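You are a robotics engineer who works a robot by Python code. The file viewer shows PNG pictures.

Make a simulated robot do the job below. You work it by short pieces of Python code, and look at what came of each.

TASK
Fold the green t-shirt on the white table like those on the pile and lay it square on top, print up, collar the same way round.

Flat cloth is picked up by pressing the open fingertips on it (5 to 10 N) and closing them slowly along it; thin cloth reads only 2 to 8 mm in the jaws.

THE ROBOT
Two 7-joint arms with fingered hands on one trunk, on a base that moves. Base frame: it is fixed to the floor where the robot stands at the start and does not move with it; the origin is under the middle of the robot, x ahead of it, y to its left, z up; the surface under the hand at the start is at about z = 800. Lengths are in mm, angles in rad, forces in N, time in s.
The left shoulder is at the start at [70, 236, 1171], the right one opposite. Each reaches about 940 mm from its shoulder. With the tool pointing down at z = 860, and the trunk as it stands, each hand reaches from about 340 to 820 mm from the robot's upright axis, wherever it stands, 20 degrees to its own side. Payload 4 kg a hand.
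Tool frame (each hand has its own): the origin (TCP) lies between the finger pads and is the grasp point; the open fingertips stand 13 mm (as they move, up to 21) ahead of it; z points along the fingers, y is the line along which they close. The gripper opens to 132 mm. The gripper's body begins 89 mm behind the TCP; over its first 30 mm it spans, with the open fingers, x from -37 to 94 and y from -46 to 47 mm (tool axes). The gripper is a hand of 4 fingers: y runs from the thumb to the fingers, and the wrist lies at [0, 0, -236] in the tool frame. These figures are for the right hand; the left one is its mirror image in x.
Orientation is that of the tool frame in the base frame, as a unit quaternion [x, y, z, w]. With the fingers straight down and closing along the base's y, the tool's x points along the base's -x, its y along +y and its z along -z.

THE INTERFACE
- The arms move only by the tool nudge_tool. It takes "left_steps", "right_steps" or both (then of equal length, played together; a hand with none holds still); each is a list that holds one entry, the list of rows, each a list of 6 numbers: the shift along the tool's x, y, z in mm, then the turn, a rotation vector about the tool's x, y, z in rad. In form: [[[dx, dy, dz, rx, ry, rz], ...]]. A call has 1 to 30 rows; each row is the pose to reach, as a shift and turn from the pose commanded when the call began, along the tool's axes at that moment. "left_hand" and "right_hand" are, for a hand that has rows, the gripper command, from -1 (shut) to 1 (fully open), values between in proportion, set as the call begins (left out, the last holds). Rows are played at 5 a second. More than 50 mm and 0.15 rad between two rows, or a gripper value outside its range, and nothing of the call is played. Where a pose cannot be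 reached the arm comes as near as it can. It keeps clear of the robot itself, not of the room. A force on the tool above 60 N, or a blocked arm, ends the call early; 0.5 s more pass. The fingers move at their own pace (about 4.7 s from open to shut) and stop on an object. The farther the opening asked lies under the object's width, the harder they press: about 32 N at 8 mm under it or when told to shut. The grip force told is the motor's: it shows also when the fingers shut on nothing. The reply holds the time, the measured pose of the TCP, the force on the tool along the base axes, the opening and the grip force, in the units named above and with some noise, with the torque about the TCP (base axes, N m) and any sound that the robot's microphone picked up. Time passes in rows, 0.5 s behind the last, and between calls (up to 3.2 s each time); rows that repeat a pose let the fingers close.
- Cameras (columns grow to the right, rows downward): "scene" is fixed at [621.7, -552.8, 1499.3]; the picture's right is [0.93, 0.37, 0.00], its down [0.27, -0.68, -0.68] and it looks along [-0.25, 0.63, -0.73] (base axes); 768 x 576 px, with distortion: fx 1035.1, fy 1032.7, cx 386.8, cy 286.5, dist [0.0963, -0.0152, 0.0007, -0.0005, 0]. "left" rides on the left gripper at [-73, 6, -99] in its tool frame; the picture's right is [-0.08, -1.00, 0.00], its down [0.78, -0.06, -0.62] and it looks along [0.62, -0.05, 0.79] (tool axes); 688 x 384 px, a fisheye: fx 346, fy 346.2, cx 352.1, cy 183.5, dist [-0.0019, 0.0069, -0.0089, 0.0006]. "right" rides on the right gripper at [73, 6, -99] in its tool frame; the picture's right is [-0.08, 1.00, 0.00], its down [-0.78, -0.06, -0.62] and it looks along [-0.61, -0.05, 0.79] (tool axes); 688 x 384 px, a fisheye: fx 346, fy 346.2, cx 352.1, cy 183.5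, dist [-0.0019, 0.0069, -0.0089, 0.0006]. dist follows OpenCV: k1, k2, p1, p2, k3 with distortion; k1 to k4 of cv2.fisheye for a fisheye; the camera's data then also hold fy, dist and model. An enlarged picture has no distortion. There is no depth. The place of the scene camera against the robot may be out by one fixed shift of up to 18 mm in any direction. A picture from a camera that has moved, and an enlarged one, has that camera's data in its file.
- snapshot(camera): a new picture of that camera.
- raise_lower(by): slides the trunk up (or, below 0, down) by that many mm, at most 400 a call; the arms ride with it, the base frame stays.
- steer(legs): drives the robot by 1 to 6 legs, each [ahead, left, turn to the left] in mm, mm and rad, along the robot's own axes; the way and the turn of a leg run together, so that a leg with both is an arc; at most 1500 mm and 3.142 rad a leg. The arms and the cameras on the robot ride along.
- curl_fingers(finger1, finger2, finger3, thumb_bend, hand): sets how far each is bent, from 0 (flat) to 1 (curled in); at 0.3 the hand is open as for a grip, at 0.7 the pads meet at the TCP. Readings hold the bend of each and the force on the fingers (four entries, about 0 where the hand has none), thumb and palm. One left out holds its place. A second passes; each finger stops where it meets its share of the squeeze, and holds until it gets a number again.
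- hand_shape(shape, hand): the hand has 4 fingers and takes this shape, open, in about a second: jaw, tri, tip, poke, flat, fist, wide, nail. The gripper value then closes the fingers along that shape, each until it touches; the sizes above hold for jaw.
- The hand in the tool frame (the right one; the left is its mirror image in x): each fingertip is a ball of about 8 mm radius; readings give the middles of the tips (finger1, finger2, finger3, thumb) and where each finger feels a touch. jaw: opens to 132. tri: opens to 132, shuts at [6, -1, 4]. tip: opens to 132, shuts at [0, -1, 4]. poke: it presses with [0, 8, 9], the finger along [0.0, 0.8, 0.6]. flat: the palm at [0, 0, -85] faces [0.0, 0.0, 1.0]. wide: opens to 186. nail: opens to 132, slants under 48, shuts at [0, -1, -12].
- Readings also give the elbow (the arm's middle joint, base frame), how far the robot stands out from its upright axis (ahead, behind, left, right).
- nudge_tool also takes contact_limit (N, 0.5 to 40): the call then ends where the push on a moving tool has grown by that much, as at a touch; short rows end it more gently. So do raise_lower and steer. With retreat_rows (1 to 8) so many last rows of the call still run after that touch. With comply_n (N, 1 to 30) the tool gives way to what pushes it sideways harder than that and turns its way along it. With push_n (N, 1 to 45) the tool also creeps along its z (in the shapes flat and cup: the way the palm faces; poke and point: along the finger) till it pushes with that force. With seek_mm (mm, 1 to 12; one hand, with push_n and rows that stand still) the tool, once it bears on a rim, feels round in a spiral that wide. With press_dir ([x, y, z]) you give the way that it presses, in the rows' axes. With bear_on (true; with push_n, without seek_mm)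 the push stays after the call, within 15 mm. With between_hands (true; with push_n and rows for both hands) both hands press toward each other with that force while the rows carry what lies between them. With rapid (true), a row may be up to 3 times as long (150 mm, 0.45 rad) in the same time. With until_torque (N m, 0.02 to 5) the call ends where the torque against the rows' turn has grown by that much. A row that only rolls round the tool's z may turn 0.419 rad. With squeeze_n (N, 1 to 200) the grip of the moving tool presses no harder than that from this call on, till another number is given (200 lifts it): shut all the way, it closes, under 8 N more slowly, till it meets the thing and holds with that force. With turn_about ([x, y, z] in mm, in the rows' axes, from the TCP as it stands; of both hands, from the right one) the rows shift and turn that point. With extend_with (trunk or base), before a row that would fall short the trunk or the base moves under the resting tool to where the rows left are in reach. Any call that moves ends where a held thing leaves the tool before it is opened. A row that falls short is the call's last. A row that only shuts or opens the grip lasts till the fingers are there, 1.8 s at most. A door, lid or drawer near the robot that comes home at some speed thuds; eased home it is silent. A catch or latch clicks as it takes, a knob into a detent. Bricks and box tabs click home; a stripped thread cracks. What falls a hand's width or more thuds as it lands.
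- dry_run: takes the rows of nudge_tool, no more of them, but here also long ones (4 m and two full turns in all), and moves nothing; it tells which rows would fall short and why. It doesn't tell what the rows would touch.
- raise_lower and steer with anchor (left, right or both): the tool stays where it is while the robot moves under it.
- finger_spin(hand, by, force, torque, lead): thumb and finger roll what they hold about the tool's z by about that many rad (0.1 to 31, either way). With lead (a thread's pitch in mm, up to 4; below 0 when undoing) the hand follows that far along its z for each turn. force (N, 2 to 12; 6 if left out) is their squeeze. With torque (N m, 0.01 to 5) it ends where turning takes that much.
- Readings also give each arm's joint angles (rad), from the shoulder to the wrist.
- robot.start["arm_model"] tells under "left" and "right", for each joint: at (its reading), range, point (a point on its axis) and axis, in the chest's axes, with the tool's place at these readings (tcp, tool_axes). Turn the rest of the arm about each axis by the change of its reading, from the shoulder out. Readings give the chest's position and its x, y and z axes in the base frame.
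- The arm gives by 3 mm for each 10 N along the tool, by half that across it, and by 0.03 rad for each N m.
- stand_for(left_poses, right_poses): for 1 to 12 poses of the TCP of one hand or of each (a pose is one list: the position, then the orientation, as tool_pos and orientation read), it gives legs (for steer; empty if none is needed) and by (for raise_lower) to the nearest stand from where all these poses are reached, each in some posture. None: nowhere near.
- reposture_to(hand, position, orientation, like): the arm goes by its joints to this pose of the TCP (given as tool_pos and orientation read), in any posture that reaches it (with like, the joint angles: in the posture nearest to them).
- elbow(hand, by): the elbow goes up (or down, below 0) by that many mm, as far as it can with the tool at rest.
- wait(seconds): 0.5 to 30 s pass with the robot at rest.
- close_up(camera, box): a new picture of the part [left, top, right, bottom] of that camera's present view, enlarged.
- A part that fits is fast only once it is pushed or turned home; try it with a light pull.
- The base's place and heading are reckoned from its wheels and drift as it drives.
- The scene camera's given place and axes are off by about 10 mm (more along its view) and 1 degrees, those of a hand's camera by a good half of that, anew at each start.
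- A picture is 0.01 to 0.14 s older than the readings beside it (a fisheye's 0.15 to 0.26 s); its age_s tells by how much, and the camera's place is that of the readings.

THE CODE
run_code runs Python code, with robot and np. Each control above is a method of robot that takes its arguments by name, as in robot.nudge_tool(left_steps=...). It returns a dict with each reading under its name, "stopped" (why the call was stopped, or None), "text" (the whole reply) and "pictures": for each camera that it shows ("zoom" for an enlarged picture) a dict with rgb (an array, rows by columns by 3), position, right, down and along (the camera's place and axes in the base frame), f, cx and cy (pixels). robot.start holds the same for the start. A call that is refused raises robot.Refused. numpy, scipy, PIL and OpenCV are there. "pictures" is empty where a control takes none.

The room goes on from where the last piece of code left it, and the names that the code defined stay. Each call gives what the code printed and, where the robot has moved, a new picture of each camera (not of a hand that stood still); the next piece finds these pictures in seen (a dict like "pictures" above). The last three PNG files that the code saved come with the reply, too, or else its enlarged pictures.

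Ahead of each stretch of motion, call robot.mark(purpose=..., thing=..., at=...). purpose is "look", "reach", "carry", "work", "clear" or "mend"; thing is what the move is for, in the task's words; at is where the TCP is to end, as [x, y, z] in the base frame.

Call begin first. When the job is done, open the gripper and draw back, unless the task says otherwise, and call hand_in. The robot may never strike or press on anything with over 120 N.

Request:
begin()

```text
The code runs in /workdir/runs/start0.
time: 0.0
left_tool_pos: [410.8, 53.8, 1021.3]
left_orientation: [-0.003, 1.0, 0.001, 0.002]
left_ft_force: [0.0, 0.0, 0.0]
left_ft_torque: [0.0, 0.0, 0.0]
left_grip_width: 132.0
left_grip_force: 0.0
left_shape: jaw
left_bend: [0.3, 0.3, 0.3, 0.3]
left_finger forces: [0.1, 0.1, 0.0, 0.0, 0.0, 0.0]
left_fingertips: [[-23.0, 74.5, 4.9], [-0.2, 73.1, 5.0], [23.1, 74.0, 5.6], [-0.1, -75.9, 3.9]]
left_joint angles: [2.3, 0.37, -1.854, 2.087, -1.222, 0.578, -1.41]
left_elbow: [324.9, 333.0, 1387.0]
right_tool_pos: [472.5, -366.0, 1122.9]
right_orientation: [-0.002, 1.0, -0.001, -0.001]
right_ft_force: [0.0, 0.0, 0.0]
right_ft_torque: [0.0, 0.0, 0.0]
right_grip_width: 132.0
right_grip_force: 0.0
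right_shape: jaw
right_bend: [0.3, 0.3, 0.3, 0.3]
right_finger forces: [0.1, 0.1, 0.0, 0.1, 0.0, 0.0]
right_fingertips: [[22.6, 74.1, 4.8], [0.1, 74.2, 5.1], [-22.7, 74.4, 5.6], [-0.3, -74.7, 3.7]]
right_joint angles: [-0.276, 2.496, 0.44, 1.796, -1.309, 0.845, 0.688]
right_elbow: [174.9, -434.0, 1437.8]
trunk travel left (down, up): [-650.0, 290.0]
robot x, y, heading: [-1.8, 3.3, 0.001]
stands out: [530.0, 290.0, 400.0, 520.0]
chest position: [3.4, -1.0, 1170.4]
chest axes: [[1.0, 0.0, -0.003], [0.0, 1.0, 0.0009], [0.003, -0.0009, 1.0]]
at 0 s; pictures: scene, right, left
```

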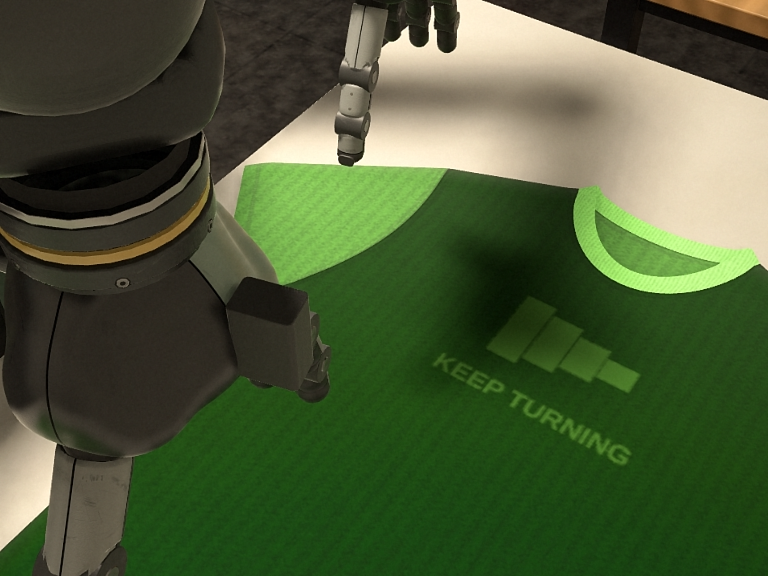

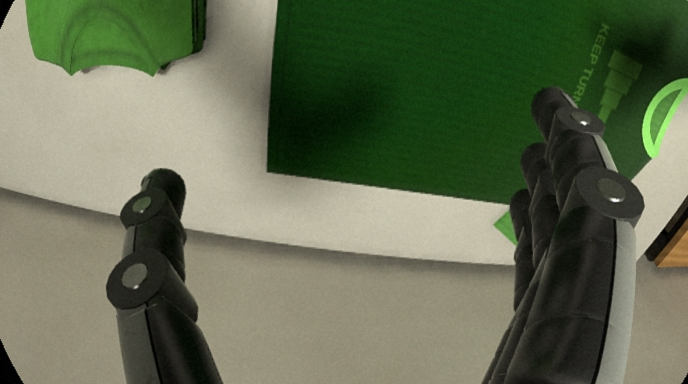

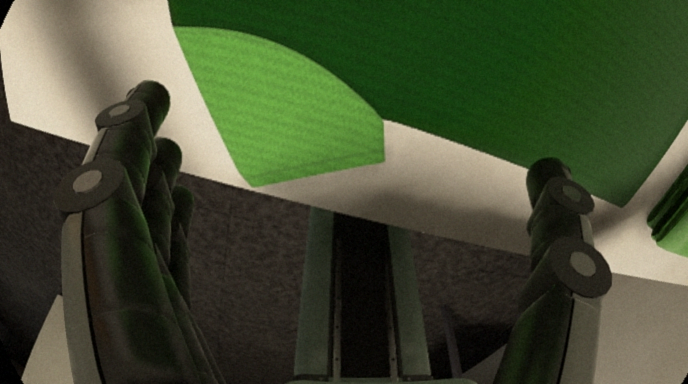

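```python
import cv2, json
from PIL import Image
st = robot.start
print(st.keys())
for k,v in st['pictures'].items():
    print(k, {kk:(vv if kk!='rgb' else vv.shape) for kk,vv in v.items()})
print(json.dumps(st['arm_model'], default=lambda o: np.asarray(o).tolist())[:3000])
```

```text
dict_keys(['stopped', 'text', 'time', 'left_tool_pos', 'left_orientation', 'left_ft_force', 'left_ft_torque', 'left_grip_width', 'left_grip_force', 'left_shape', 'left_bend', 'left_finger forces', 'left_fingertips', 'left_joint angles', 'left_elbow', 'right_tool_pos', 'right_orientation', 'right_ft_force', 'right_ft_torque', 'right_grip_width', 'right_grip_force', 'right_shape', 'right_bend', 'right_finger forces', 'right_fingertips', 'right_joint angles', 'right_elbow', 'trunk travel left (down, up)', 'robot x, y, heading', 'stands out', 'chest position', 'chest axes', 'pictures', 'arm_model'])
scene {'position': array([ 621.7, -552.8, 1499.3]), 'right': array([0.9288, 0.3705, 0.    ]), 'down': array([ 0.2708, -0.6789, -0.6825]), 'along': array([-0.2529,  0.6339, -0.7309]), 'f': 1035.1, 'cx': 386.8, 'cy': 286.5, 'fy': 1032.7, 'dist': array([ 0.0963, -0.0152,  0.0007, -0.0005,  0.    ]), 'model': 'radial', 'age_s': 0.087, 'rgb': (576, 768, 3)}
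right {'position': array([ 399. , -359.3, 1223.1]), 'right': array([ 0.0739,  0.9972, -0.    ]), 'down': array([ 0.7853, -0.0582,  0.6164]), 'along': array([ 0.6147, -0.0456, -0.7875]), 'f': 346.0, 'cx': 352.1, 'cy': 183.5, 'fy': 346.2, 'dist': array([-0.0019,  0.0069, -0.0089,  0.0006]), 'model': 'fisheye', 'age_s': 0.186, 'rgb': (384, 688, 3)}
left {'position': array([ 484. ,   60.2, 1119.5]), 'right': array([ 0.0841, -0.9965, -0.0021]), 'down': array([-0.7873, -0.0677,  0.6128]), 'along': array([-0.6108, -0.0499, -0.7902]), 'f': 346.0, 'cx': 352.1, 'cy': 183.5, 'fy': 346.2, 'dist': array([-0.0019,  0.0069, -0.0089,  0.0006]), 'model': 'fisheye', 'age_s': 0.182, 'rgb': (384, 688, 3)}
{"left": {"at": [2.30017, 0.37053, -1.85389, 2.08776, -1.22191, 0.5784, -1.41058], "range": [[-1.15192, 2.96706], [-0.40143, 2.56563], [-2.56563, 2.56563], [0.03491, 2.51327], [-1.46608, 1.46608], [-2.00713, 2.00713], [-3.00197, 3.00197]], "point": [[66.5, 163.3, 0.3], [66.5, 236.6, 0.3], [138.7, 274.3, 65.2], [321.2, 334.4, 217.5], [359.5, 62.2, 154.8], [402.5, 55.7, 89.5], [403.0, 55.7, 34.5]], "axis": [[0.0, -1.0, 0.0009], [-0.6686, 0.0007, 0.7436], [-0.6931, -0.3627, -0.6229], [0.5669, 0.2596, -0.7818], [-0.8226, 0.1272, -0.5542], [0.152, 0.9884, 0.0011], [-0.0091, 0.0003, 1.0]], "slides": [false, false, false, false, false, false, false], "tcp": [404.7, 55.6, -146.8], "tool_axes": [[-0.9999, -0.0077, -0.0091], [-0.0077, 1.0, -0.0003], [0.0091, -0.0003, -1.0]]}, "right": {"at": [-0.27559, 2.49652, 0.43982, 1.79664, -1.30847, 0.84491, 0.68714], "range": [[-1.15192, 2.96706], [-0.40143, 2.56563], [-2.56563, 2.56563], [0.03491, 2.51327], [-1.46608, 1.46608], [-2.00713, 2.00713], [-3.00197, 3.00197]], "point": [[66.5, -161.2, 0.6], [66.5, -234.5, 0.7], [88.9, -297.0, 80.9], [170.7, -432.4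, 268.3], [427.2, -317.8, 244.3], [464.9, -363.1, 192.5], [465.1, -363.3, 137.5]], "axis": [[0.0, -1.0, 0.0009], [-0.9631, 0.0002, 0.2692], [0.2151, -0.6005, 0.7701], [-0.2636, 0.7236, 0.6379], [0.4202, -0.5091, 0.7512], [0.7702, 0.6378, 0.0015], [0.0042, -0.0028, -1.0]], "slides": [false, false, false, false, false, false, false], "tcp": [465.9, -363.8, -43.9], "tool_axes": [[-1.0, -0.0045, -0.0042], [-0.0045, 1.0, -0.0028], [0.0042, -0.0028, -1.0]]}}
at 0 s; pictures: none, as the robot has not moved
```

```python
from scipy.spatial.transform import Rotation as R
def proj(cam, P):
    P=np.asarray(P,float); sh=P.shape[:-1]
    d=P.reshape(-1,3)-cam['position']
    x=d@cam['right']; y=d@cam['down']; z=d@cam['along']
    m=cam.get('model'); fy=cam.get('fy',cam['f'])
    if m=='fisheye':
        r=np.hypot(x,y)+1e-9; th=np.arctan2(r,z); k=cam['dist']
        td=th*(1+k[0]*th**2+k[1]*th**4+k[2]*th**6+k[3]*th**8)
        u=cam['f']*td*x/r+cam['cx']; v=fy*td*y/r+cam['cy']
        bad=th>1.35
    else:
        zz=np.where(z>1e-6,z,1e-6); a=x/zz; b=y/zz
        bad=(z<=0)
        if m=='radial' and cam.get('dist') is not None:
            k1,k2,p1,p2,k3=cam['dist']; r2=a*a+b*b; bad|=r2>1.0
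            s=1+k1*r2+k2*r2**2+k3*r2**3
            a,b=a*s+2*p1*a*b+p2*(r2+2*a*a), b*s+p1*(r2+2*b*b)+2*p2*a*b
        u=cam['f']*a+cam['cx']; v=fy*b+cam['cy']
    u=np.where(bad,-1e4,u); v=np.where(bad,-1e4,v)
    return np.stack([u,v],-1).reshape(*sh,2)
def ray(cam,uv):
    u,v=uv; fy=cam.get('fy',cam['f']); m=cam.get('model')
    K=np.array([[cam['f'],0,cam['cx']],[0,fy,cam['cy']],[0,0,1.]])
    if m=='fisheye':
        a=(u-cam['cx'])/cam['f']; b=(v-cam['cy'])/fy; td=np.hypot(a,b)+1e-12; k=cam['dist']; th=td
        for _ in range(20): th=td/(1+k[0]*th**2+k[1]*th**4+k[2]*th**6+k[3]*th**8)
        d=np.array([np.sin(th)*a/td,np.sin(th)*b/td,np.cos(th)])
    elif m=='radial':
        p=cv2.undistortPoints(np.array([[[u,v]]],float),K,np.array(cam['dist']))[0,0]; d=np.array([p[0],p[1],1])
    else:
        d=np.array([(u-cam['cx'])/cam['f'],(v-cam['cy'])/fy,1])
    w=d[0]*cam['right']+d[1]*cam['down']+d[2]*cam['along']
    return w/np.linalg.norm(w)
def hit(cam,uv,z=800):
    w=ray(cam,uv); p=cam['position']; return p+w*(z-p[2])/w[2]
def ortho(cam,z=800,xr=(100,1300),yr=(-1000,600),s=0.7,grid=100):
    # picture: up = +x, left = +y
    W=int((yr[1]-yr[0])*s); H=int((xr[1]-xr[0])*s)
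    ys=yr[1]-(np.arange(W)+.5)/s; xs=xr[1]-(np.arange(H)+.5)/s
    Y,X=np.meshgrid(ys,xs)
    uv=proj(cam,np.stack([X,Y,np.full_like(X,z)],-1)).astype(np.float32)
    im=cv2.remap(np.ascontiguousarray(cam['rgb']),uv[...,0],uv[...,1],cv2.INTER_CUBIC)
    if grid:
        ov=im.copy()
        for x in range(int(np.ceil(xr[0]/grid))*grid,int(xr[1])+1,grid):
            r=int((xr[1]-x)*s); cv2.line(ov,(0,r),(W,r),(255,80,255),1)
        for y in range(int(np.ceil(yr[0]/grid))*grid,int(yr[1])+1,grid):
            c=int((yr[1]-y)*s); cv2.line(ov,(c,0),(c,H),(255,80,255),1)
        im=cv2.addWeighted(im,0.7,ov,0.3,0)
        for x in range(int(np.ceil(xr[0]/grid))*grid,int(xr[1])+1,grid):
            r=int((xr[1]-x)*s); cv2.putText(im,str(x),(2,r-2),0,0.4,(255,255,0),1)
        for y in range(int(np.ceil(yr[0]/grid))*grid,int(yr[1])+1,grid):
            c=int((yr[1]-y)*s); cv2.putText(im,str(y),(c+2,12),0,0.4,(255,255,0),1)
    return im
def save(im,n): Image.fromarray(im).save(n)
P0=st['pictures']
for k in P0: save(ortho(P0[k]),f'o_{k}.png')
```

```text
at 0 s; pictures: o_scene.png, o_right.png, o_left.png
```

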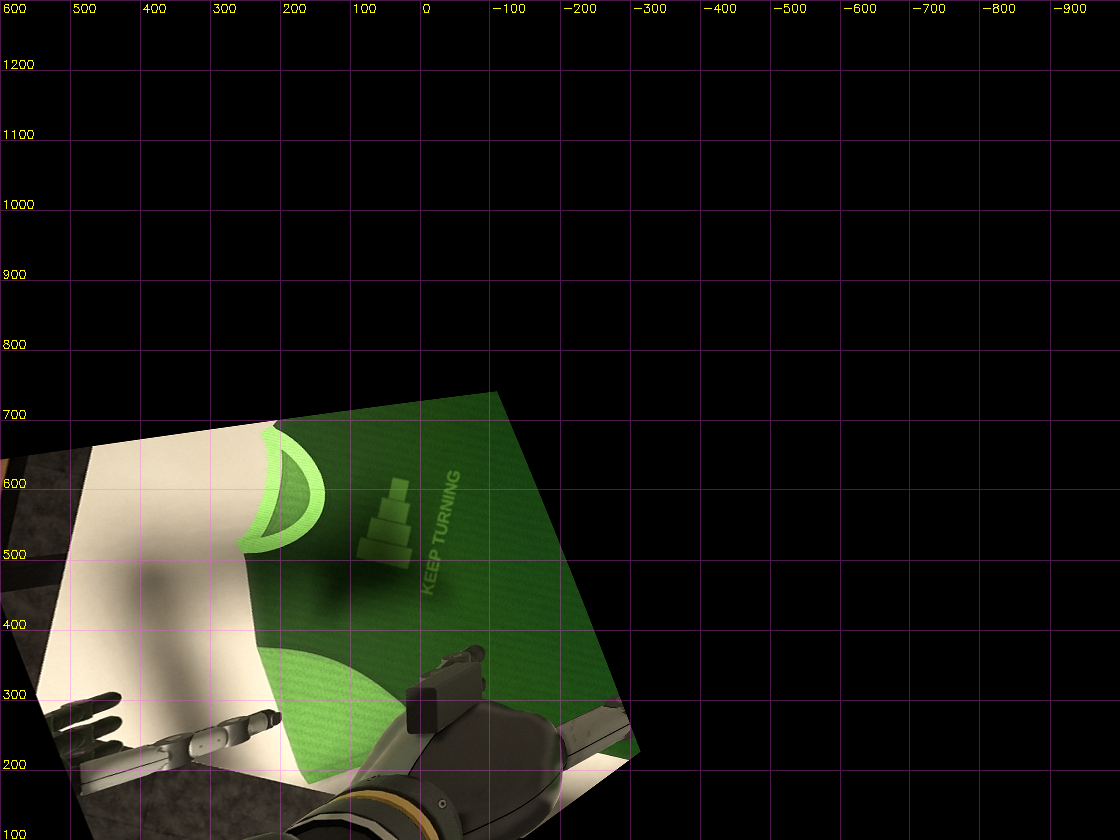

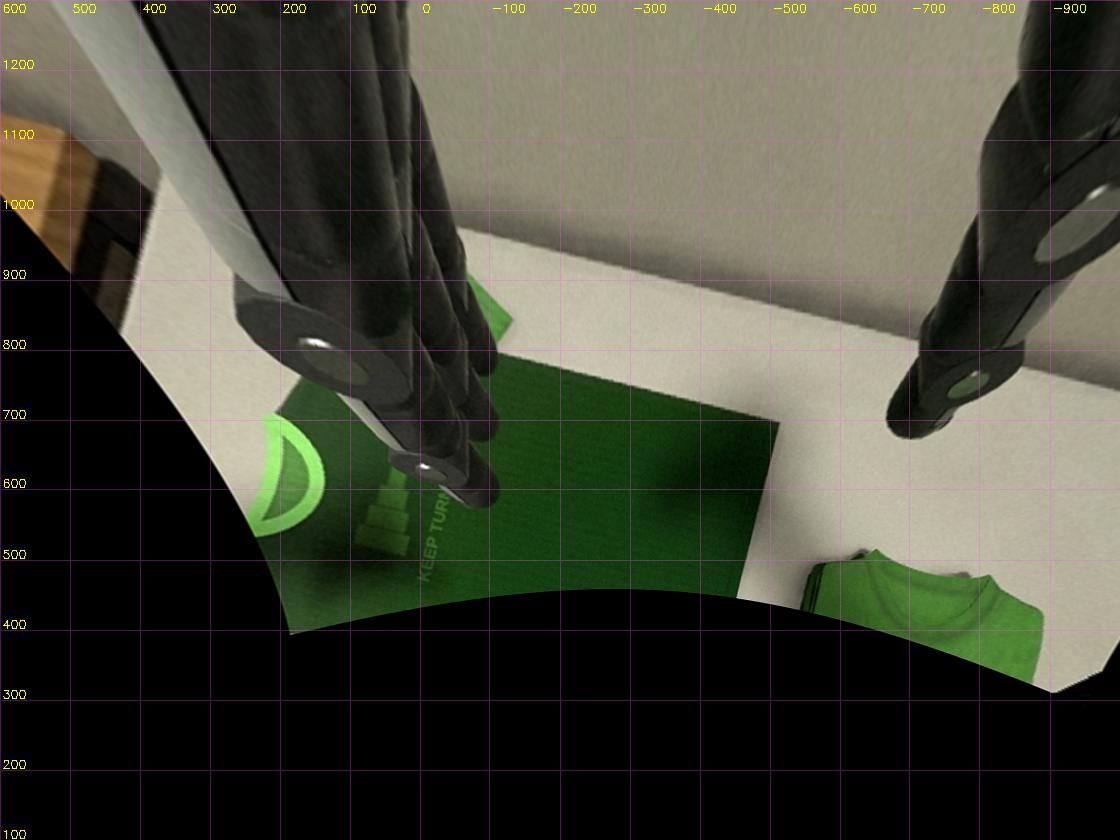

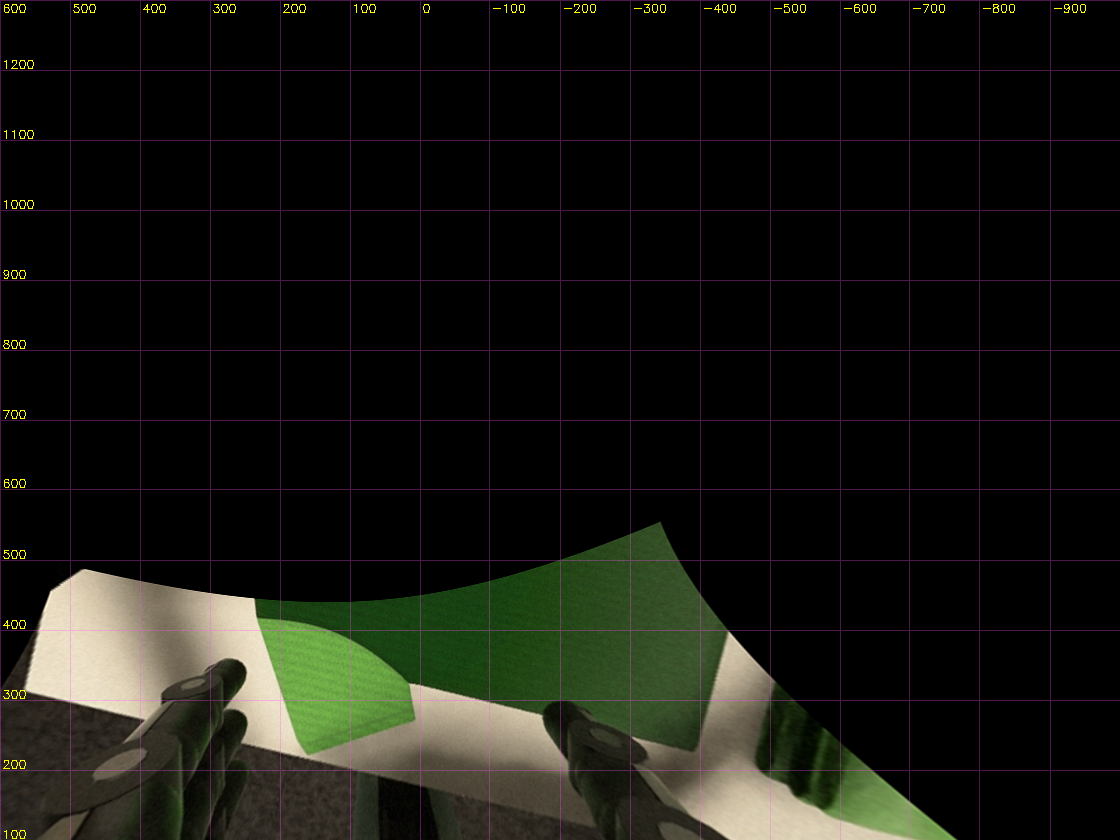

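```python
z1=robot.close_up(camera='right',box=[0,0,240,134])
z2=robot.close_up(camera='left',box=[560,130,688,290])
def tri(obs):
    A=np.zeros((3,3));b=np.zeros(3)
    for cam,uv in obs:
        w=ray(cam,uv);M=np.eye(3)-np.outer(w,w);A+=M;b+=M@cam['position']
    p=np.linalg.solve(A,b)
    return p,[float(np.linalg.norm((np.eye(3)-np.outer(ray(c,u),ray(c,u)))@(p-c['position']))) for c,u in obs]
print(tri([(P0['scene'],(245,165)),(P0['left'],(253,187))]))
print(tri([(P0['scene'],(448,169)),(P0['left'],(173,28))]))
print(tri([(P0['scene'],(757,254)),(P0['right'],(655,158))]))
print(z1['pictures']['zoom'].keys())
```

```text
(array([179.98677778, 173.70641845, 773.13550536]), [15.233337940845205, 15.233337940845118])
(array([398.51083447, 224.3808061 , 808.59580154]), [18.693889086371353, 18.693889086371442])
(array([685.36214135, 178.09126625, 834.45511933]), [3.9135294515870727, 3.913529451587051])
dict_keys(['position', 'right', 'down', 'along', 'f', 'cx', 'cy', 'age_s', 'rgb'])
at 0 s; pictures: 002_zoom.png, 003_zoom.png
```

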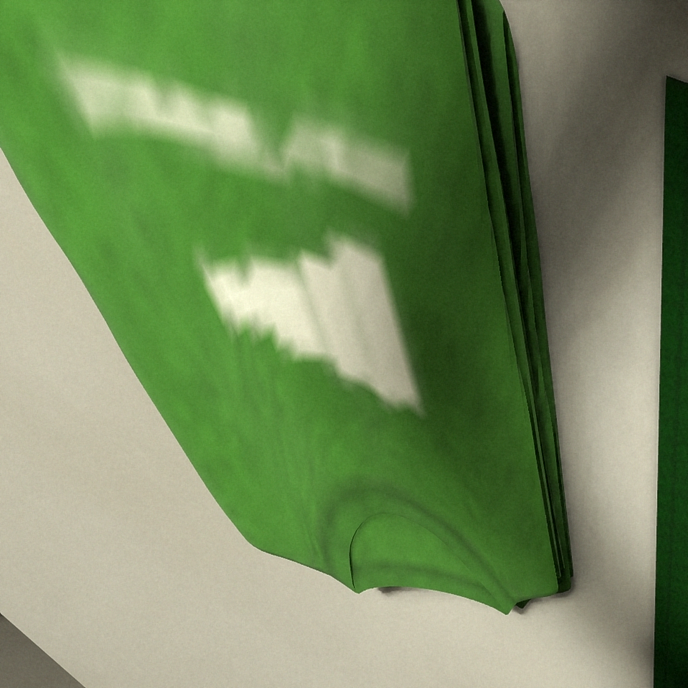

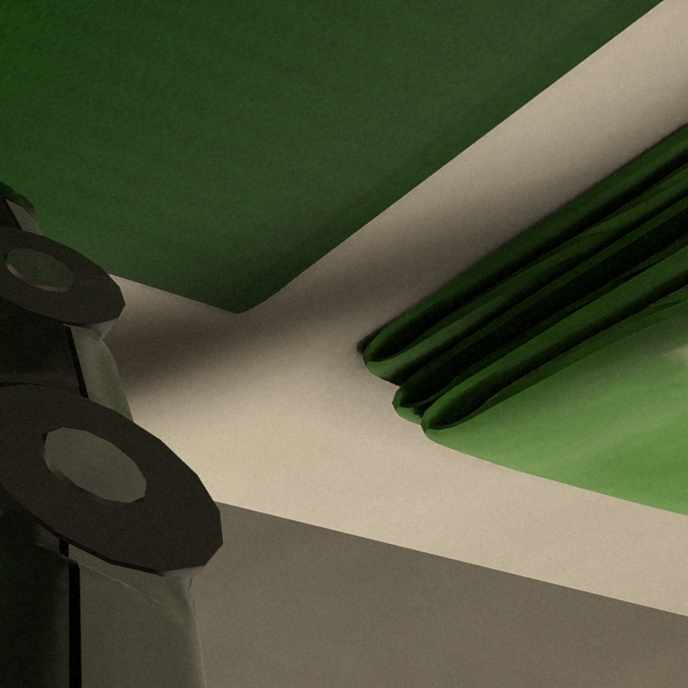

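```python
Z={}
Z['r1']=z1['pictures']['zoom']; Z['l1']=z2['pictures']['zoom']
Z['r2']=robot.close_up(camera='right',box=[0,0,340,80])['pictures']['zoom']
Z['r3']=robot.close_up(camera='right',box=[200,0,620,200])['pictures']['zoom']
Z['l2']=robot.close_up(camera='left',box=[100,0,500,100])['pictures']['zoom']
for k,v in Z.items(): print(k,v['rgb'].shape,v['f'],v['cx'],v['cy'],v['along'])
```

```text
r1 (688, 688, 3) 344.8 739.3 739.3 [ 0.6147 -0.0456 -0.7875]
l1 (688, 688, 3) 788.1 -541.7 242.4 [-0.6108 -0.0499 -0.7902]
r2 (688, 688, 3) 326.3 699.7 699.7 [ 0.6147 -0.0456 -0.7875]
r3 (688, 688, 3) 415.5 218.2 492.1 [ 0.6147 -0.0456 -0.7875]
l2 (688, 688, 3) 448.8 459.5 566.7 [-0.6108 -0.0499 -0.7902]
at 0 s; pictures: 004_zoom.png, 005_zoom.png, 006_zoom.png
```

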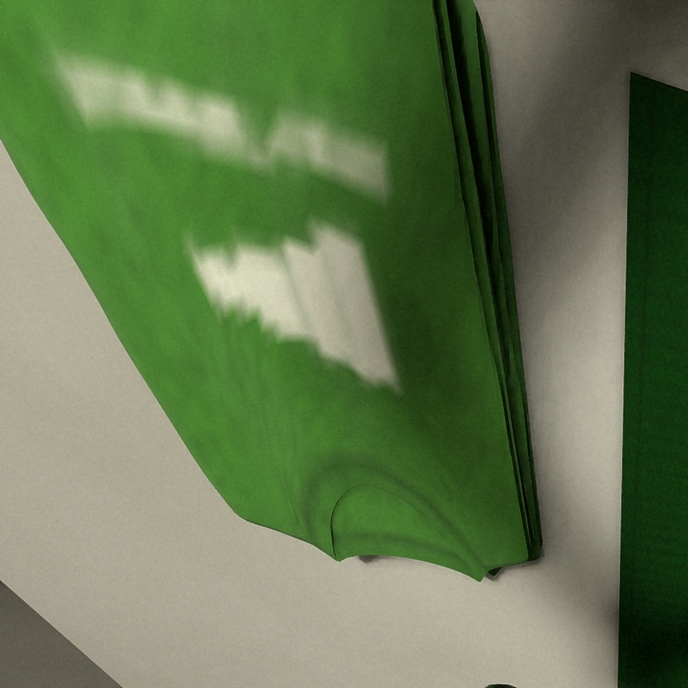

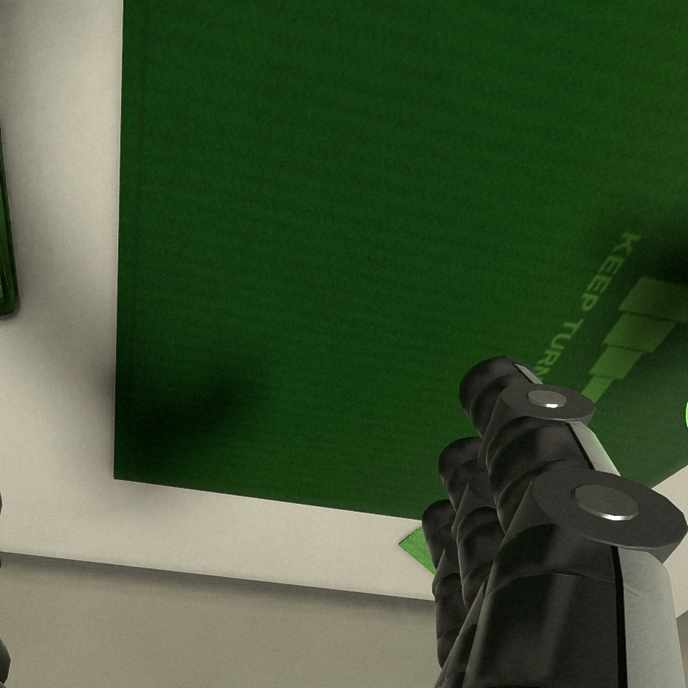

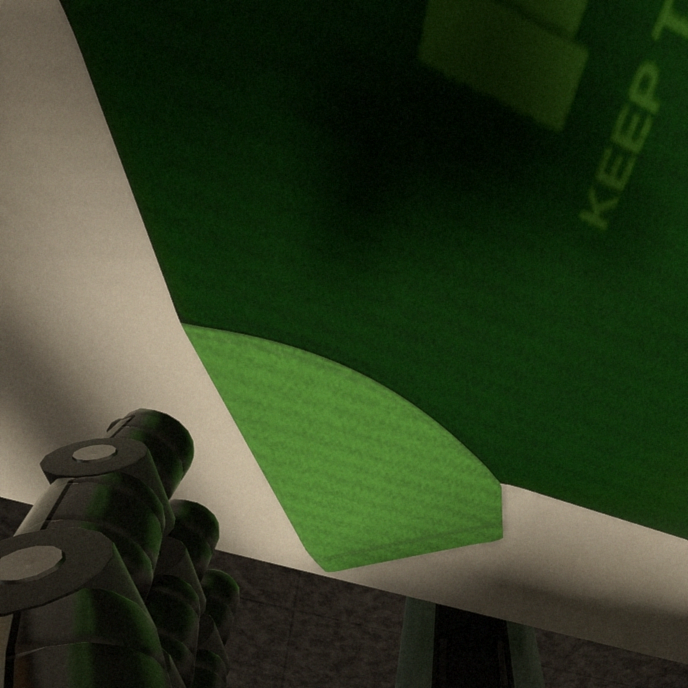

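```python
save(ortho(Z['r1'],z=850,xr=(0,600),yr=(-950,-350),s=1.3,grid=50),'p850.png')
save(ortho(Z['l1'],z=800,xr=(0,600),yr=(-950,-350),s=1.3,grid=50),'pl.png')
print('hem near', tri([(Z['r1'],(667,76)),(Z['l1'],(243,313))]))
print(hit(Z['r1'],(667,76)),hit(Z['l1'],(243,313)), hit(Z['r3'],(114,479)))
print('K', tri([(Z['r3'],(629,234)),(Z['l2'],(594,227))]), tri([(Z['r3'],(629,234)),(P0['scene'],(438,360))]), tri([(Z['l2'],(594,227)),(P0['scene'],(438,360))]))
print('blk', tri([(Z['r3'],(640,279)),(Z['l2'],(561,132))]), tri([(Z['r3'],(640,279)),(P0['scene'],(487,347))]), tri([(Z['l2'],(561,132)),(P0['scene'],(487,347))]))
```

```text
hem near (array([ 216.14920593, -391.63879768,  803.96195881]), [10.035179993108192, 10.035179993108173])
[ 203.56225766 -389.90525275  800.        ] [ 225.07440845 -393.95149131  800.        ] [ 698.60657466 -513.37187898  800.        ]
K (array([478.40446824, -12.64646288, 806.47793361]), [8.267932031942868, 8.267932031942676]) (array([463.72355839, -44.26304173, 844.27035021]), [0.7917329611683035, 0.7917329611681881]) (array([471.37677528, -16.70092661, 811.47213559]), [15.633497542464553, 15.63349754246464])
blk (array([514.50901642,  14.3607716 , 809.29091014]), [7.770701127129639, 7.770701127129626]) (array([496.96207037, -19.1099192 , 846.33896659]), [0.015103881187436344, 0.015103881187398123]) (array([506.19864998,   9.84928725, 817.89447489]), [15.679949781720067, 15.679949781720085])
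at 0 s; pictures: p850.png, pl.png
```

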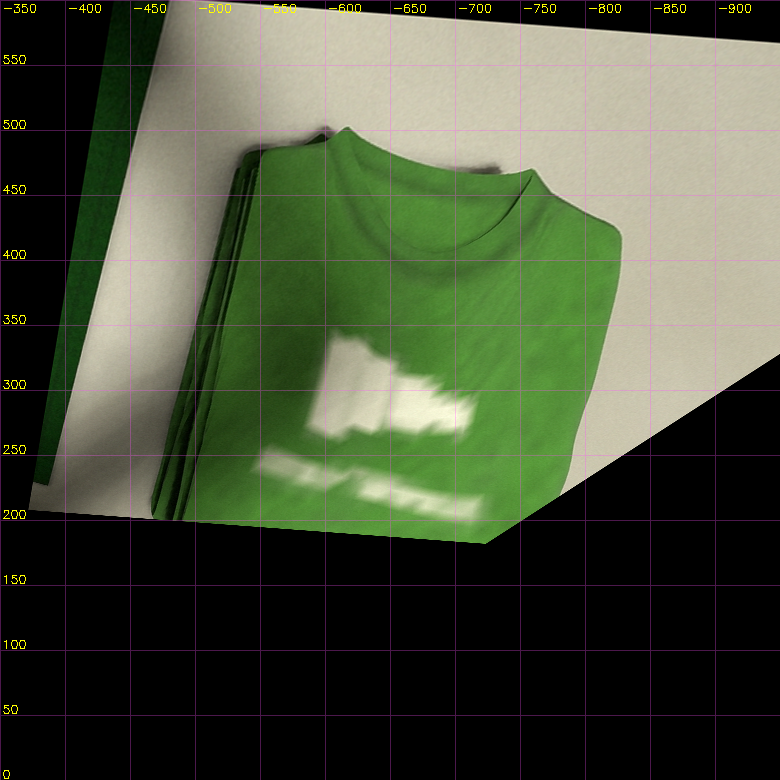

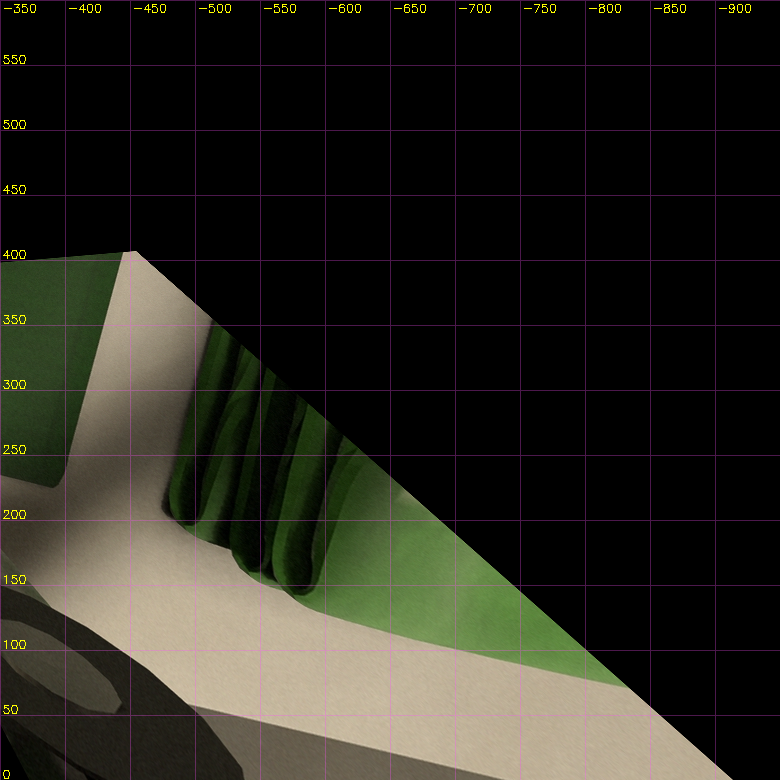

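```python
Z['s1']=robot.close_up(camera='scene',box=[560,150,768,310])['pictures']['zoom']
Z['l3']=robot.close_up(camera='left',box=[610,160,688,260])['pictures']['zoom']
Z['r4']=robot.close_up(camera='right',box=[130,0,230,90])['pictures']['zoom']
```

```text
at 0 s; pictures: 007_zoom.png, 008_zoom.png, 009_zoom.png
```

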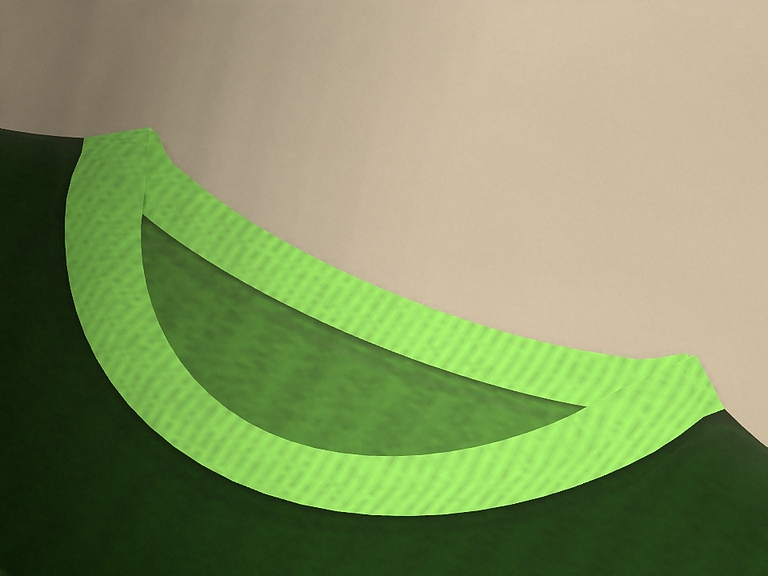

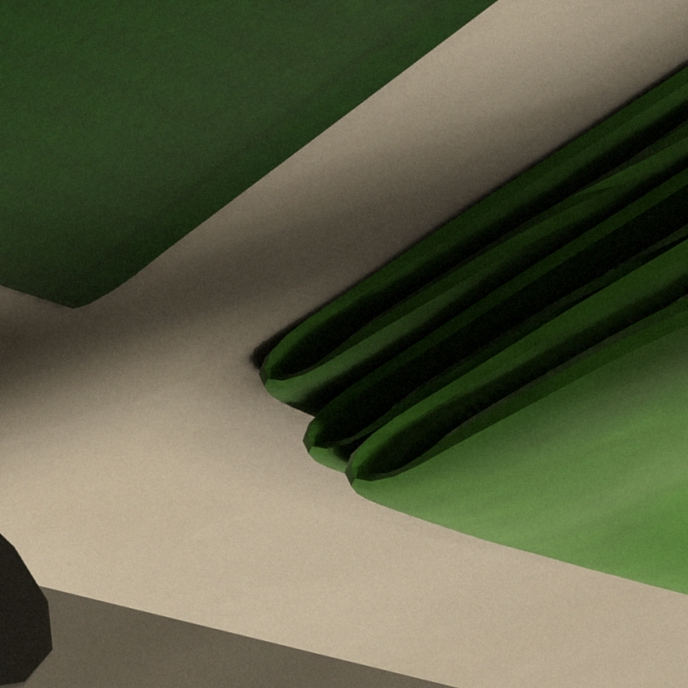

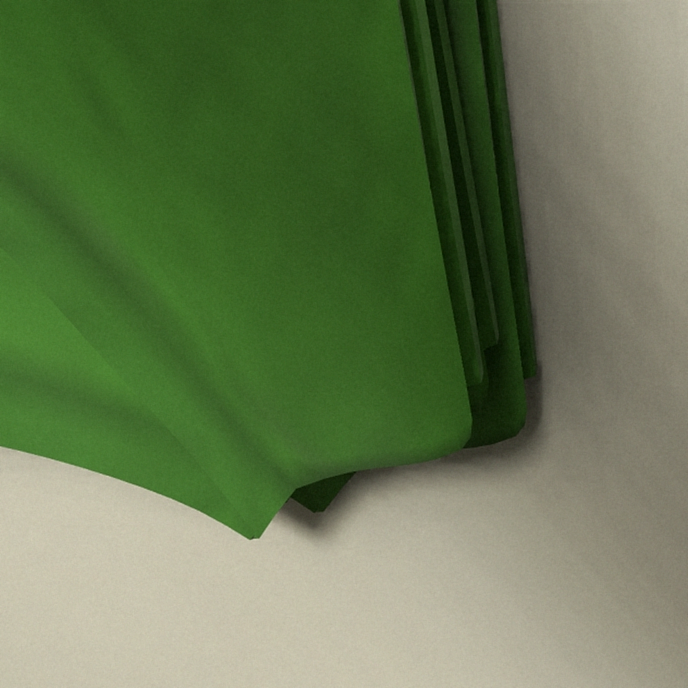

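```python
ANG=np.radians(13.8)
U=np.array([np.sin(ANG),np.cos(ANG),0]); V=np.array([np.cos(ANG),-np.sin(ANG),0]); ZZ=np.array([0,0,1.])
def B(u,v,z): return u*U+v*V+z*ZZ
def T(p): p=np.asarray(p); return np.array([p@U,p@V,p[2]])
R0=R.from_matrix(np.stack([-U,-V,-ZZ],1))   # fingers down, closing across the shirt
def ori(tilt=0,yaw=0,base=None):
    # tilt>0: fingers point toward +v
    return R.from_rotvec(ZZ*yaw)*R.from_rotvec(-U*tilt)*(R0 if base is None else base)
print(np.linalg.det(R0.as_matrix()), ori(0.3).as_matrix()[:,2]@V)
last=robot.start
def pose(h): return np.array(last[h+'_tool_pos'],float), R.from_quat(last[h+'_orientation'])
def rows(h,poses,start=None):
    p0,r0=start or pose(h)
    return [[*map(float,r0.inv().apply(p-p0)),*map(float,(r0.inv()*r).as_rotvec())] for p,r in poses]
def line(a,b,n,ease=True):
    (p0,r0),(p1,r1)=a,b; dv=(r0.inv()*r1).as_rotvec(); out=[]
    for i in range(1,n+1):
        t=i/n
        if ease: t=0.5*t+0.5*(t*t*(3-2*t))
        out.append((p0+(p1-p0)*t, r0*R.from_rotvec(dv*t)))
    return out
def show(r):
    print('t',r.get('time'),'stopped:',r['stopped'])
    for h in('left','right'):
        if h+'_tool_pos' not in r: continue
        m=R.from_quat(r[h+'_orientation']).as_matrix()
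        print(h,'uvz',T(r[h+'_tool_pos']).round(1),'zaxis',T(m[:,2]).round(2),'yaxis',T(m[:,1]).round(2),'F',T(r[h+'_ft_force']).round(1),'w',r[h+'_grip_width'],'g',r[h+'_grip_force'],'ff',r[h+'_finger forces'])
        print('    tips',r[h+'_fingertips'],'q',r[h+'_joint angles'],'elb',r[h+'_elbow'])
def go(L=None,Rr=None,**kw):
    global last
    a={}
    if L is not None: a['left_steps']=[rows('left',L)]
    if Rr is not None: a['right_steps']=[rows('right',Rr)]
    r=robot.nudge_tool(**a,**kw); last={**last,**r}; show(r); return r
def dry(L=None,Rr=None):
    a={}
    if L is not None: a['left_steps']=[rows('left',L)]
    if Rr is not None: a['right_steps']=[rows('right',Rr)]
    r=robot.dry_run(**a); print(r['text']); return r
def orthoT(cam,z=800,ur=(-500,500),vr=(100,1000),s=1.0,grid=50,pts=()):
    W=int((ur[1]-ur[0])*s); H=int((vr[1]-vr[0])*s)
    us=ur[1]-(np.arange(W)+.5)/s; vs=vr[1]-(np.arange(H)+.5)/s
    UU,VV=np.meshgrid(us,vs)
    uv=proj(cam,UU[...,None]*U+VV[...,None]*V+z*ZZ).astype(np.float32)
    im=cv2.remap(np.ascontiguousarray(cam['rgb']),uv[...,0],uv[...,1],cv2.INTER_CUBIC)
    im=(255*(im/255.)**0.75).astype(np.uint8)
    if grid:
        ov=im.copy()
        vv=range(int(np.ceil(vr[0]/grid))*grid,int(vr[1])+1,grid); uu=range(int(np.ceil(ur[0]/grid))*grid,int(ur[1])+1,grid)
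        for x in vv: r=int((vr[1]-x)*s); cv2.line(ov,(0,r),(W,r),(255,80,255),1)
        for y in uu: c=int((ur[1]-y)*s); cv2.line(ov,(c,0),(c,H),(255,80,255),1)
        im=cv2.addWeighted(im,0.75,ov,0.25,0)
        for x in vv: r=int((vr[1]-x)*s); cv2.putText(im,str(x),(2,r-2),0,0.38,(255,255,0),1)
        for y in uu: c=int((ur[1]-y)*s); cv2.putText(im,str(y),(c+2,12),0,0.38,(255,255,0),1)
    for (u,v) in pts: cv2.circle(im,(int((ur[1]-u)*s),int((vr[1]-v)*s)),4,(255,0,0),1)
    return im
for n,c,uv in [('hem near R',Z['r1'],(667,76)),('hem near L',Z['l1'],(243,313)),('hem far',Z['r3'],(114,479)),('far sleeve low',Z['r3'],(398,544)),('sleeve tip',Z['l2'],(326,571)),('sleeve low',Z['l2'],(502,538)),('armpit',Z['l2'],(501,484)),('shoulder',Z['l2'],(181,322)),('sh up',Z['l2'],(60,0)),('S shoulder',P0['scene'],(448,169)),('S tip',P0['scene'],(245,165)),('S col1',Z['s1'],(150,128)),('S col2',Z['s1'],(693,354)),('R col2',P0['right'],(655,158)),('K R',Z['r3'],(629,234)),('K L',Z['l2'],(594,227)),('K S',P0['scene'],(438,360))]:
    print(n,T(hit(c,uv,802)).round(0))
Lp=[(B(310,402,900),R0),(B(310,402,815),R0),(B(310,597,1050),R0),(B(310,367,830),ori(0.5)),(B(310,660,900),R0),(B(310,660,815),R0),(B(310,470,1050),R0),(B(310,700,830),ori(-0.5))]
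Rp=[(p-611*U,r) for p,r in Lp]
dry(Lp,Rp)
```

```text
0.9999999999999997 0.29552020666133955
hem near R [-330.  292.  802.]
hem near L [-326.  313.  802.]
hem far [-332.  799.  802.]
far sleeve low [ 69. 848. 802.]
sleeve tip [208. 179. 802.]
sleeve low [ 71. 263. 802.]
armpit [ 91. 310. 802.]
shoulder [324. 351. 802.]
sh up [371. 472. 802.]
S shoulder [313. 312. 802.]
S tip [196. 138. 802.]
S col1 [379. 449. 802.]
S col2 [382. 608. 802.]
R col2 [379. 636. 802.]
K R [105. 459. 802.]
K L [101. 476. 802.]
K S [ 96. 444. 802.]
left hand would fall short: row 8 (row 8: joint 3, 5 at its end (1 is at the shoulder); short by 170.0 mm and 0.279 rad; no clear posture reaches the last pose from here; it does with the base 300.0 mm ahead and 0.0 to the left; with extend_with the robot looks for a place from which the rows are in reach)
right hand would fall short: row 4, 5, 7, 8 (row 4: joint 4, 5 at its end (1 is at the shoulder); short by 122.0 mm and 0.209 rad; another posture of the arm reaches the last pose; with extend_with the robot looks for a place from which the rows are in reach)
left fingertips at the last pose, as now bent (base frame): [[692.0, 174.0, 861.0], [687.0, 151.0, 861.0], [682.0, 129.0, 861.0], [815.0, 120.0, 790.0]]
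right fingertips at the last pose, as now bent (base frame): [[536.0, -464.0, 862.0], [542.0, -442.0, 862.0], [547.0, -420.0, 862.0], [669.0, -473.0, 792.0]]
at 0 s; pictures: scene
```

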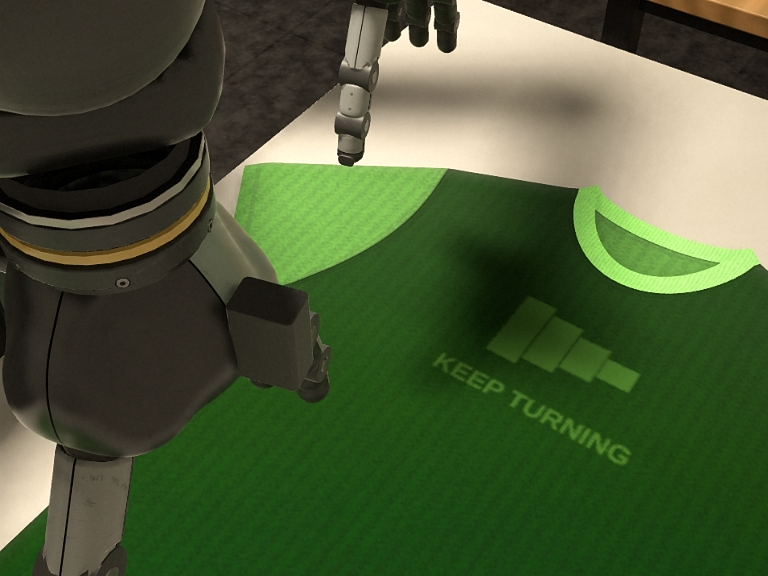

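```python
from scipy.optimize import least_squares
AM=robot.start['arm_model']
def _rot(a,t):
    K=np.array([[0,-a[2],a[1]],[a[2],0,-a[0]],[-a[1],a[0],0]]); return np.eye(3)+np.sin(t)*K+(1-np.cos(t))*K@K
for h in AM:
    m=AM[h]; m['_ax']=np.array(m['axis'],float); m['_ax']/=np.linalg.norm(m['_ax'],axis=1)[:,None]; m['_pt']=np.array(m['point'],float); m['_rg']=np.array(m['range']); m['_at']=np.array(m['at'])
def fk(h,q):
    m=AM[h]; Rm=np.eye(3); t=np.zeros(3); pts=[]; axs=[]
    for i in range(7):
        pts.append(Rm@m['_pt'][i]+t); axs.append(Rm@m['_ax'][i])
        Ri=_rot(m['_ax'][i],q[i]-m['_at'][i]); ti=m['_pt'][i]-Ri@m['_pt'][i]
        t=Rm@ti+t; Rm=Rm@Ri
    return Rm@np.array(m['tcp'])+t, Rm@np.array(m['tool_axes']).T, np.array(pts), np.array(axs)
def ik(h,p,Rt,q0,w=0.02,it=60):
    m=AM[h]; lo,hi=m['_rg'].T; q=np.clip(np.array(q0,float),lo,hi)
    for k in range(it):
        pp,Rm,pts,axs=fk(h,q)
        e=np.r_[(p-pp)/300,R.from_matrix(Rt@Rm.T).as_rotvec()]
        J=np.r_[np.cross(axs,pp-pts).T/300,axs.T]
        Jp=J.T@np.linalg.inv(J@J.T+1e-3*np.eye(6))
        g=1/(q-lo+0.1)**2-1/(hi-q+0.1)**2
        dq=Jp@e+(np.eye(7)-np.linalg.pinv(J)@J)@np.clip(w*g,-0.1,0.1)*(k<it-10)
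        n=np.abs(dq).max(); q=np.clip(q+dq*min(1,0.3/max(n,1e-9)),lo,hi)
    pp,Rm,pts,axs=fk(h,q)
    err=np.linalg.norm(p-pp)+300*np.linalg.norm(R.from_matrix(Rt@Rm.T).as_rotvec())
    return q,err,np.minimum(q-lo,hi-q).min(),pts[3]
def tochest(p,r,base):
    # base=(x,y,heading,chest z)
    Rb=R.from_rotvec([0,0,base[2]]); c=np.array([base[0],base[1],base[3]])+Rb.apply([5,-4,0])
    return Rb.inv().apply(p-c),(Rb.inv()*r).as_matrix()
def allsol(h,p,r,base,n=25):
    pc,Rc=tochest(p,r,base); lo,hi=AM[h]['_rg'].T; rs=np.random.RandomState(0); out=[]
    for i in range(n):
        q,e,mg,el=ik(h,pc,Rc,lo+(hi-lo)*rs.rand(7))
        if e<3 and not any(np.abs(q-o[0]).max()<0.4 for o in out): out.append((q,mg,el))
    return out
b0=(-1.8,3.3,0,1170)
for h,PP in(('left',Lp),('right',Rp)):
    for i in (1,2,3,5,7):
        print(h,T(PP[i][0]).round())
        for q,mg,el in allsol(h,*PP[i],b0,15): print('   ',q.round(2),round(mg,2),el.round())
```

```text
left [310. 402. 815.]
    [ 1.82  0.71 -2.05  2.01 -1.21  0.05 -0.56] 0.25 [342. 443.  57.]
left [ 310.  597. 1050.]
    [ 2.13  0.12 -2.24  0.94 -1.47  0.79 -1.14] 0.0 [371. 254. 170.]
left [310. 367. 830.]
    [-0.13  0.3  -0.29  2.49  0.72 -1.83  2.64] 0.02 [  53.  330. -335.]
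    [ 1.51  1.1  -1.77  2.48 -1.18 -0.65 -0.55] 0.03 [252. 532. -16.]
    [-0.95  2.36  0.5   2.49 -0.63 -0.62 -0.49] 0.02 [291. 470. 128.]
left [310. 660. 815.]
    [ 1.7  -0.06 -2.57  0.65 -0.93  0.85 -0.89] 0.0 [413. 200.  21.]
    [ 1.69 -0.22  2.57  0.6   0.99  0.83  0.75] 0.0 [410. 177.  14.]
    [ 1.   -0.13 -0.28  0.75  0.74 -1.82  2.43] 0.19 [ 373.  184. -158.]
    [ 1.12 -0.07  0.12  0.54 -1.06 -1.74 -2.32] 0.27 [ 392.  216. -123.]
left [310. 700. 830.]
right [-301.  402.  815.]
    [ 2.3   0.04  2.5   2.39  0.44  0.01 -0.24] 0.06 [ 341. -267.  214.]
    [ 2.01 -0.25  2.2   2.38  0.92 -0.04 -0.17] 0.13 [ 384. -175.  131.]
    [-0.41  2.02 -0.05  2.38 -0.94 -0.04 -0.45] 0.13 [ 155. -547.  127.]
right [-301.  597. 1050.]
    [-0.39  2.55  0.14  1.7  -0.96  0.81 -0.66] 0.02 [ 204. -425.  258.]
    [ 2.58 -0.05  2.41  1.74  0.65  0.88  0.14] 0.15 [ 271. -239.  283.]
right [-301.  367.  830.]
right [-301.  660.  815.]
    [ 1.65  0.95 -1.86  1.3  -1.37  0.11 -0.98] 0.09 [ 292. -500.   11.]
    [ 1.85 -0.06  2.2   1.4   1.01  0.38  0.45] 0.35 [ 406. -240.   81.]
    [-1.02  2.46  0.32  1.46 -0.72  0.5  -0.61] 0.11 [ 317. -447.  119.]
right [-301.  700.  830.]
    [ 1.25  0.35 -0.01  0.21  0.14 -1.99  2.88] 0.02 [ 386. -353.  -71.]
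at 0 s; pictures: none, as the robot has not moved
```

```python
def track(h,poses,base,q0=None):
    q=np.array(q0 if q0 is not None else last[h+'_joint angles']); out=[]
    for p,r in poses:
        pc,Rc=tochest(p,r,base); q,e,mg,el=ik(h,pc,Rc,q,it=30); out.append((e,mg,q,el))
    return out
def near_path(u,t): return [(B(u,402,900),R0),(B(u,402,815),R0),(B(u,500,930),R0),(B(u,597,1045),ori(t/2)),(B(u,480,900),ori(t)),(B(u,360,825),ori(t)),(B(u,360,900),ori(t/2))]
def far_path(u,t): return [(B(u,655,900),R0),(B(u,655,815),R0),(B(u,560,930),R0),(B(u,460,1045),ori(-t/2)),(B(u,580,900),ori(-t)),(B(u,697,825),ori(-t)),(B(u,697,900),ori(-t/2))]
import itertools,time
t0=time.time()
for t in (0.0,0.35):
  print('tilt',t)
  for bv in (-100,-50,0,50,100):
    for cz in (1170,1250,1330):
        c=B(0,bv,0); base=(c[0],c[1],-ANG,cz); s=''
        for f in (near_path,far_path):
            for h,u in(('left',310),('right',-301)):
                o=track(h,f(u,t),base); s+=' | %s e%3.0f m%.2f'%(h[0],max(a[0] for a in o),min(a[1] for a in o))
        print(bv,cz,s)
print(time.time()-t0)
```

```text
tilt 0.0
-100 1170  | l e145 m0.00 | r e254 m0.00 | l e357 m0.00 | r e421 m0.00
-100 1250  | l e  0 m0.12 | r e207 m0.00 | l e1852 m0.00 | r e482 m0.00
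-100 1330  | l e  0 m0.10 | r e188 m0.00 | l e1890 m0.00 | r e563 m0.00
-50 1170  | l e  3 m0.00 | r e142 m0.00 | l e212 m0.00 | r e321 m0.00
-50 1250  | l e  0 m0.00 | r e 98 m0.00 | l e249 m0.00 | r e385 m0.00
-50 1330  | l e  0 m0.11 | r e132 m0.00 | l e298 m0.00 | r e476 m0.00
0 1170  | l e 12 m0.00 | r e 58 m0.00 | l e  3 m0.00 | r e215 m0.00
0 1250  | l e  0 m0.00 | r e 33 m0.00 | l e  3 m0.00 | r e291 m0.00
0 1330  | l e  0 m0.10 | r e109 m0.00 | l e 15 m0.00 | r e394 m0.00
50 1170  | l e 58 m0.00 | r e 68 m0.00 | l e  7 m0.00 | r e109 m0.00
50 1250  | l e  0 m0.00 | r e 11 m0.00 | l e  7 m0.00 | r e201 m0.00
50 1330  | l e  0 m0.06 | r e102 m0.00 | l e  2 m0.00 | r e318 m0.00
100 1170  | l e178 m0.00 | r e190 m0.00 | l e 15 m0.00 | r e 23 m0.00
100 1250  | l e 92 m0.00 | r e125 m0.00 | l e 18 m0.00 | r e119 m0.00
100 1330  | l e  0 m0.02 | r e117 m0.00 | l e 10 m0.00 | r e251 m0.00
tilt 0.35
-100 1170  | l e  0 m0.01 | r e124 m0.00 | l e452 m0.00 | r e537 m0.00
-100 1250  | l e  0 m0.14 | r e 86 m0.00 | l e1809 m0.00 | r e598 m0.00
-100 1330  | l e  0 m0.26 | r e169 m0.00 | l e1870 m0.00 | r e712 m0.00
-50 1170  | l e  5 m0.00 | r e 45 m0.00 | l e401 m0.00 | r e471 m0.00
-50 1250  | l e  0 m0.09 | r e 26 m0.00 | l e382 m0.00 | r e534 m0.00
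-50 1330  | l e  0 m0.24 | r e132 m0.00 | l e383 m0.00 | r e612 m0.00
0 1170  | l e 53 m0.00 | r e 73 m0.00 | l e364 m0.00 | r e387 m0.00
0 1250  | l e  0 m0.04 | r e  3 m0.00 | l e361 m0.00 | r e445 m0.00
0 1330  | l e  0 m0.18 | r e140 m0.00 | l e364 m0.00 | r e529 m0.00
50 1170  | l e159 m0.00 | r e189 m0.00 | l e316 m0.00 | r e308 m0.00
50 1250  | l e 75 m0.00 | r e102 m0.00 | l e322 m0.00 | r e361 m0.00
50 1330  | l e  0 m0.05 | r e179 m0.00 | l e351 m0.00 | r e450 m0.00
100 1170  | l e276 m0.00 | r e330 m0.00 | l e  9 m0.00 | r e215 m0.00
100 1250  | l e178 m0.00 | r e178 m0.00 | l e 25 m0.00 | r e278 m0.00
100 1330  | l e 44 m0.00 | r e261 m0.00 | l e142 m0.00 | r e376 m0.00
6.78147554397583
at 0 s; pictures: none, as the robot has not moved
```

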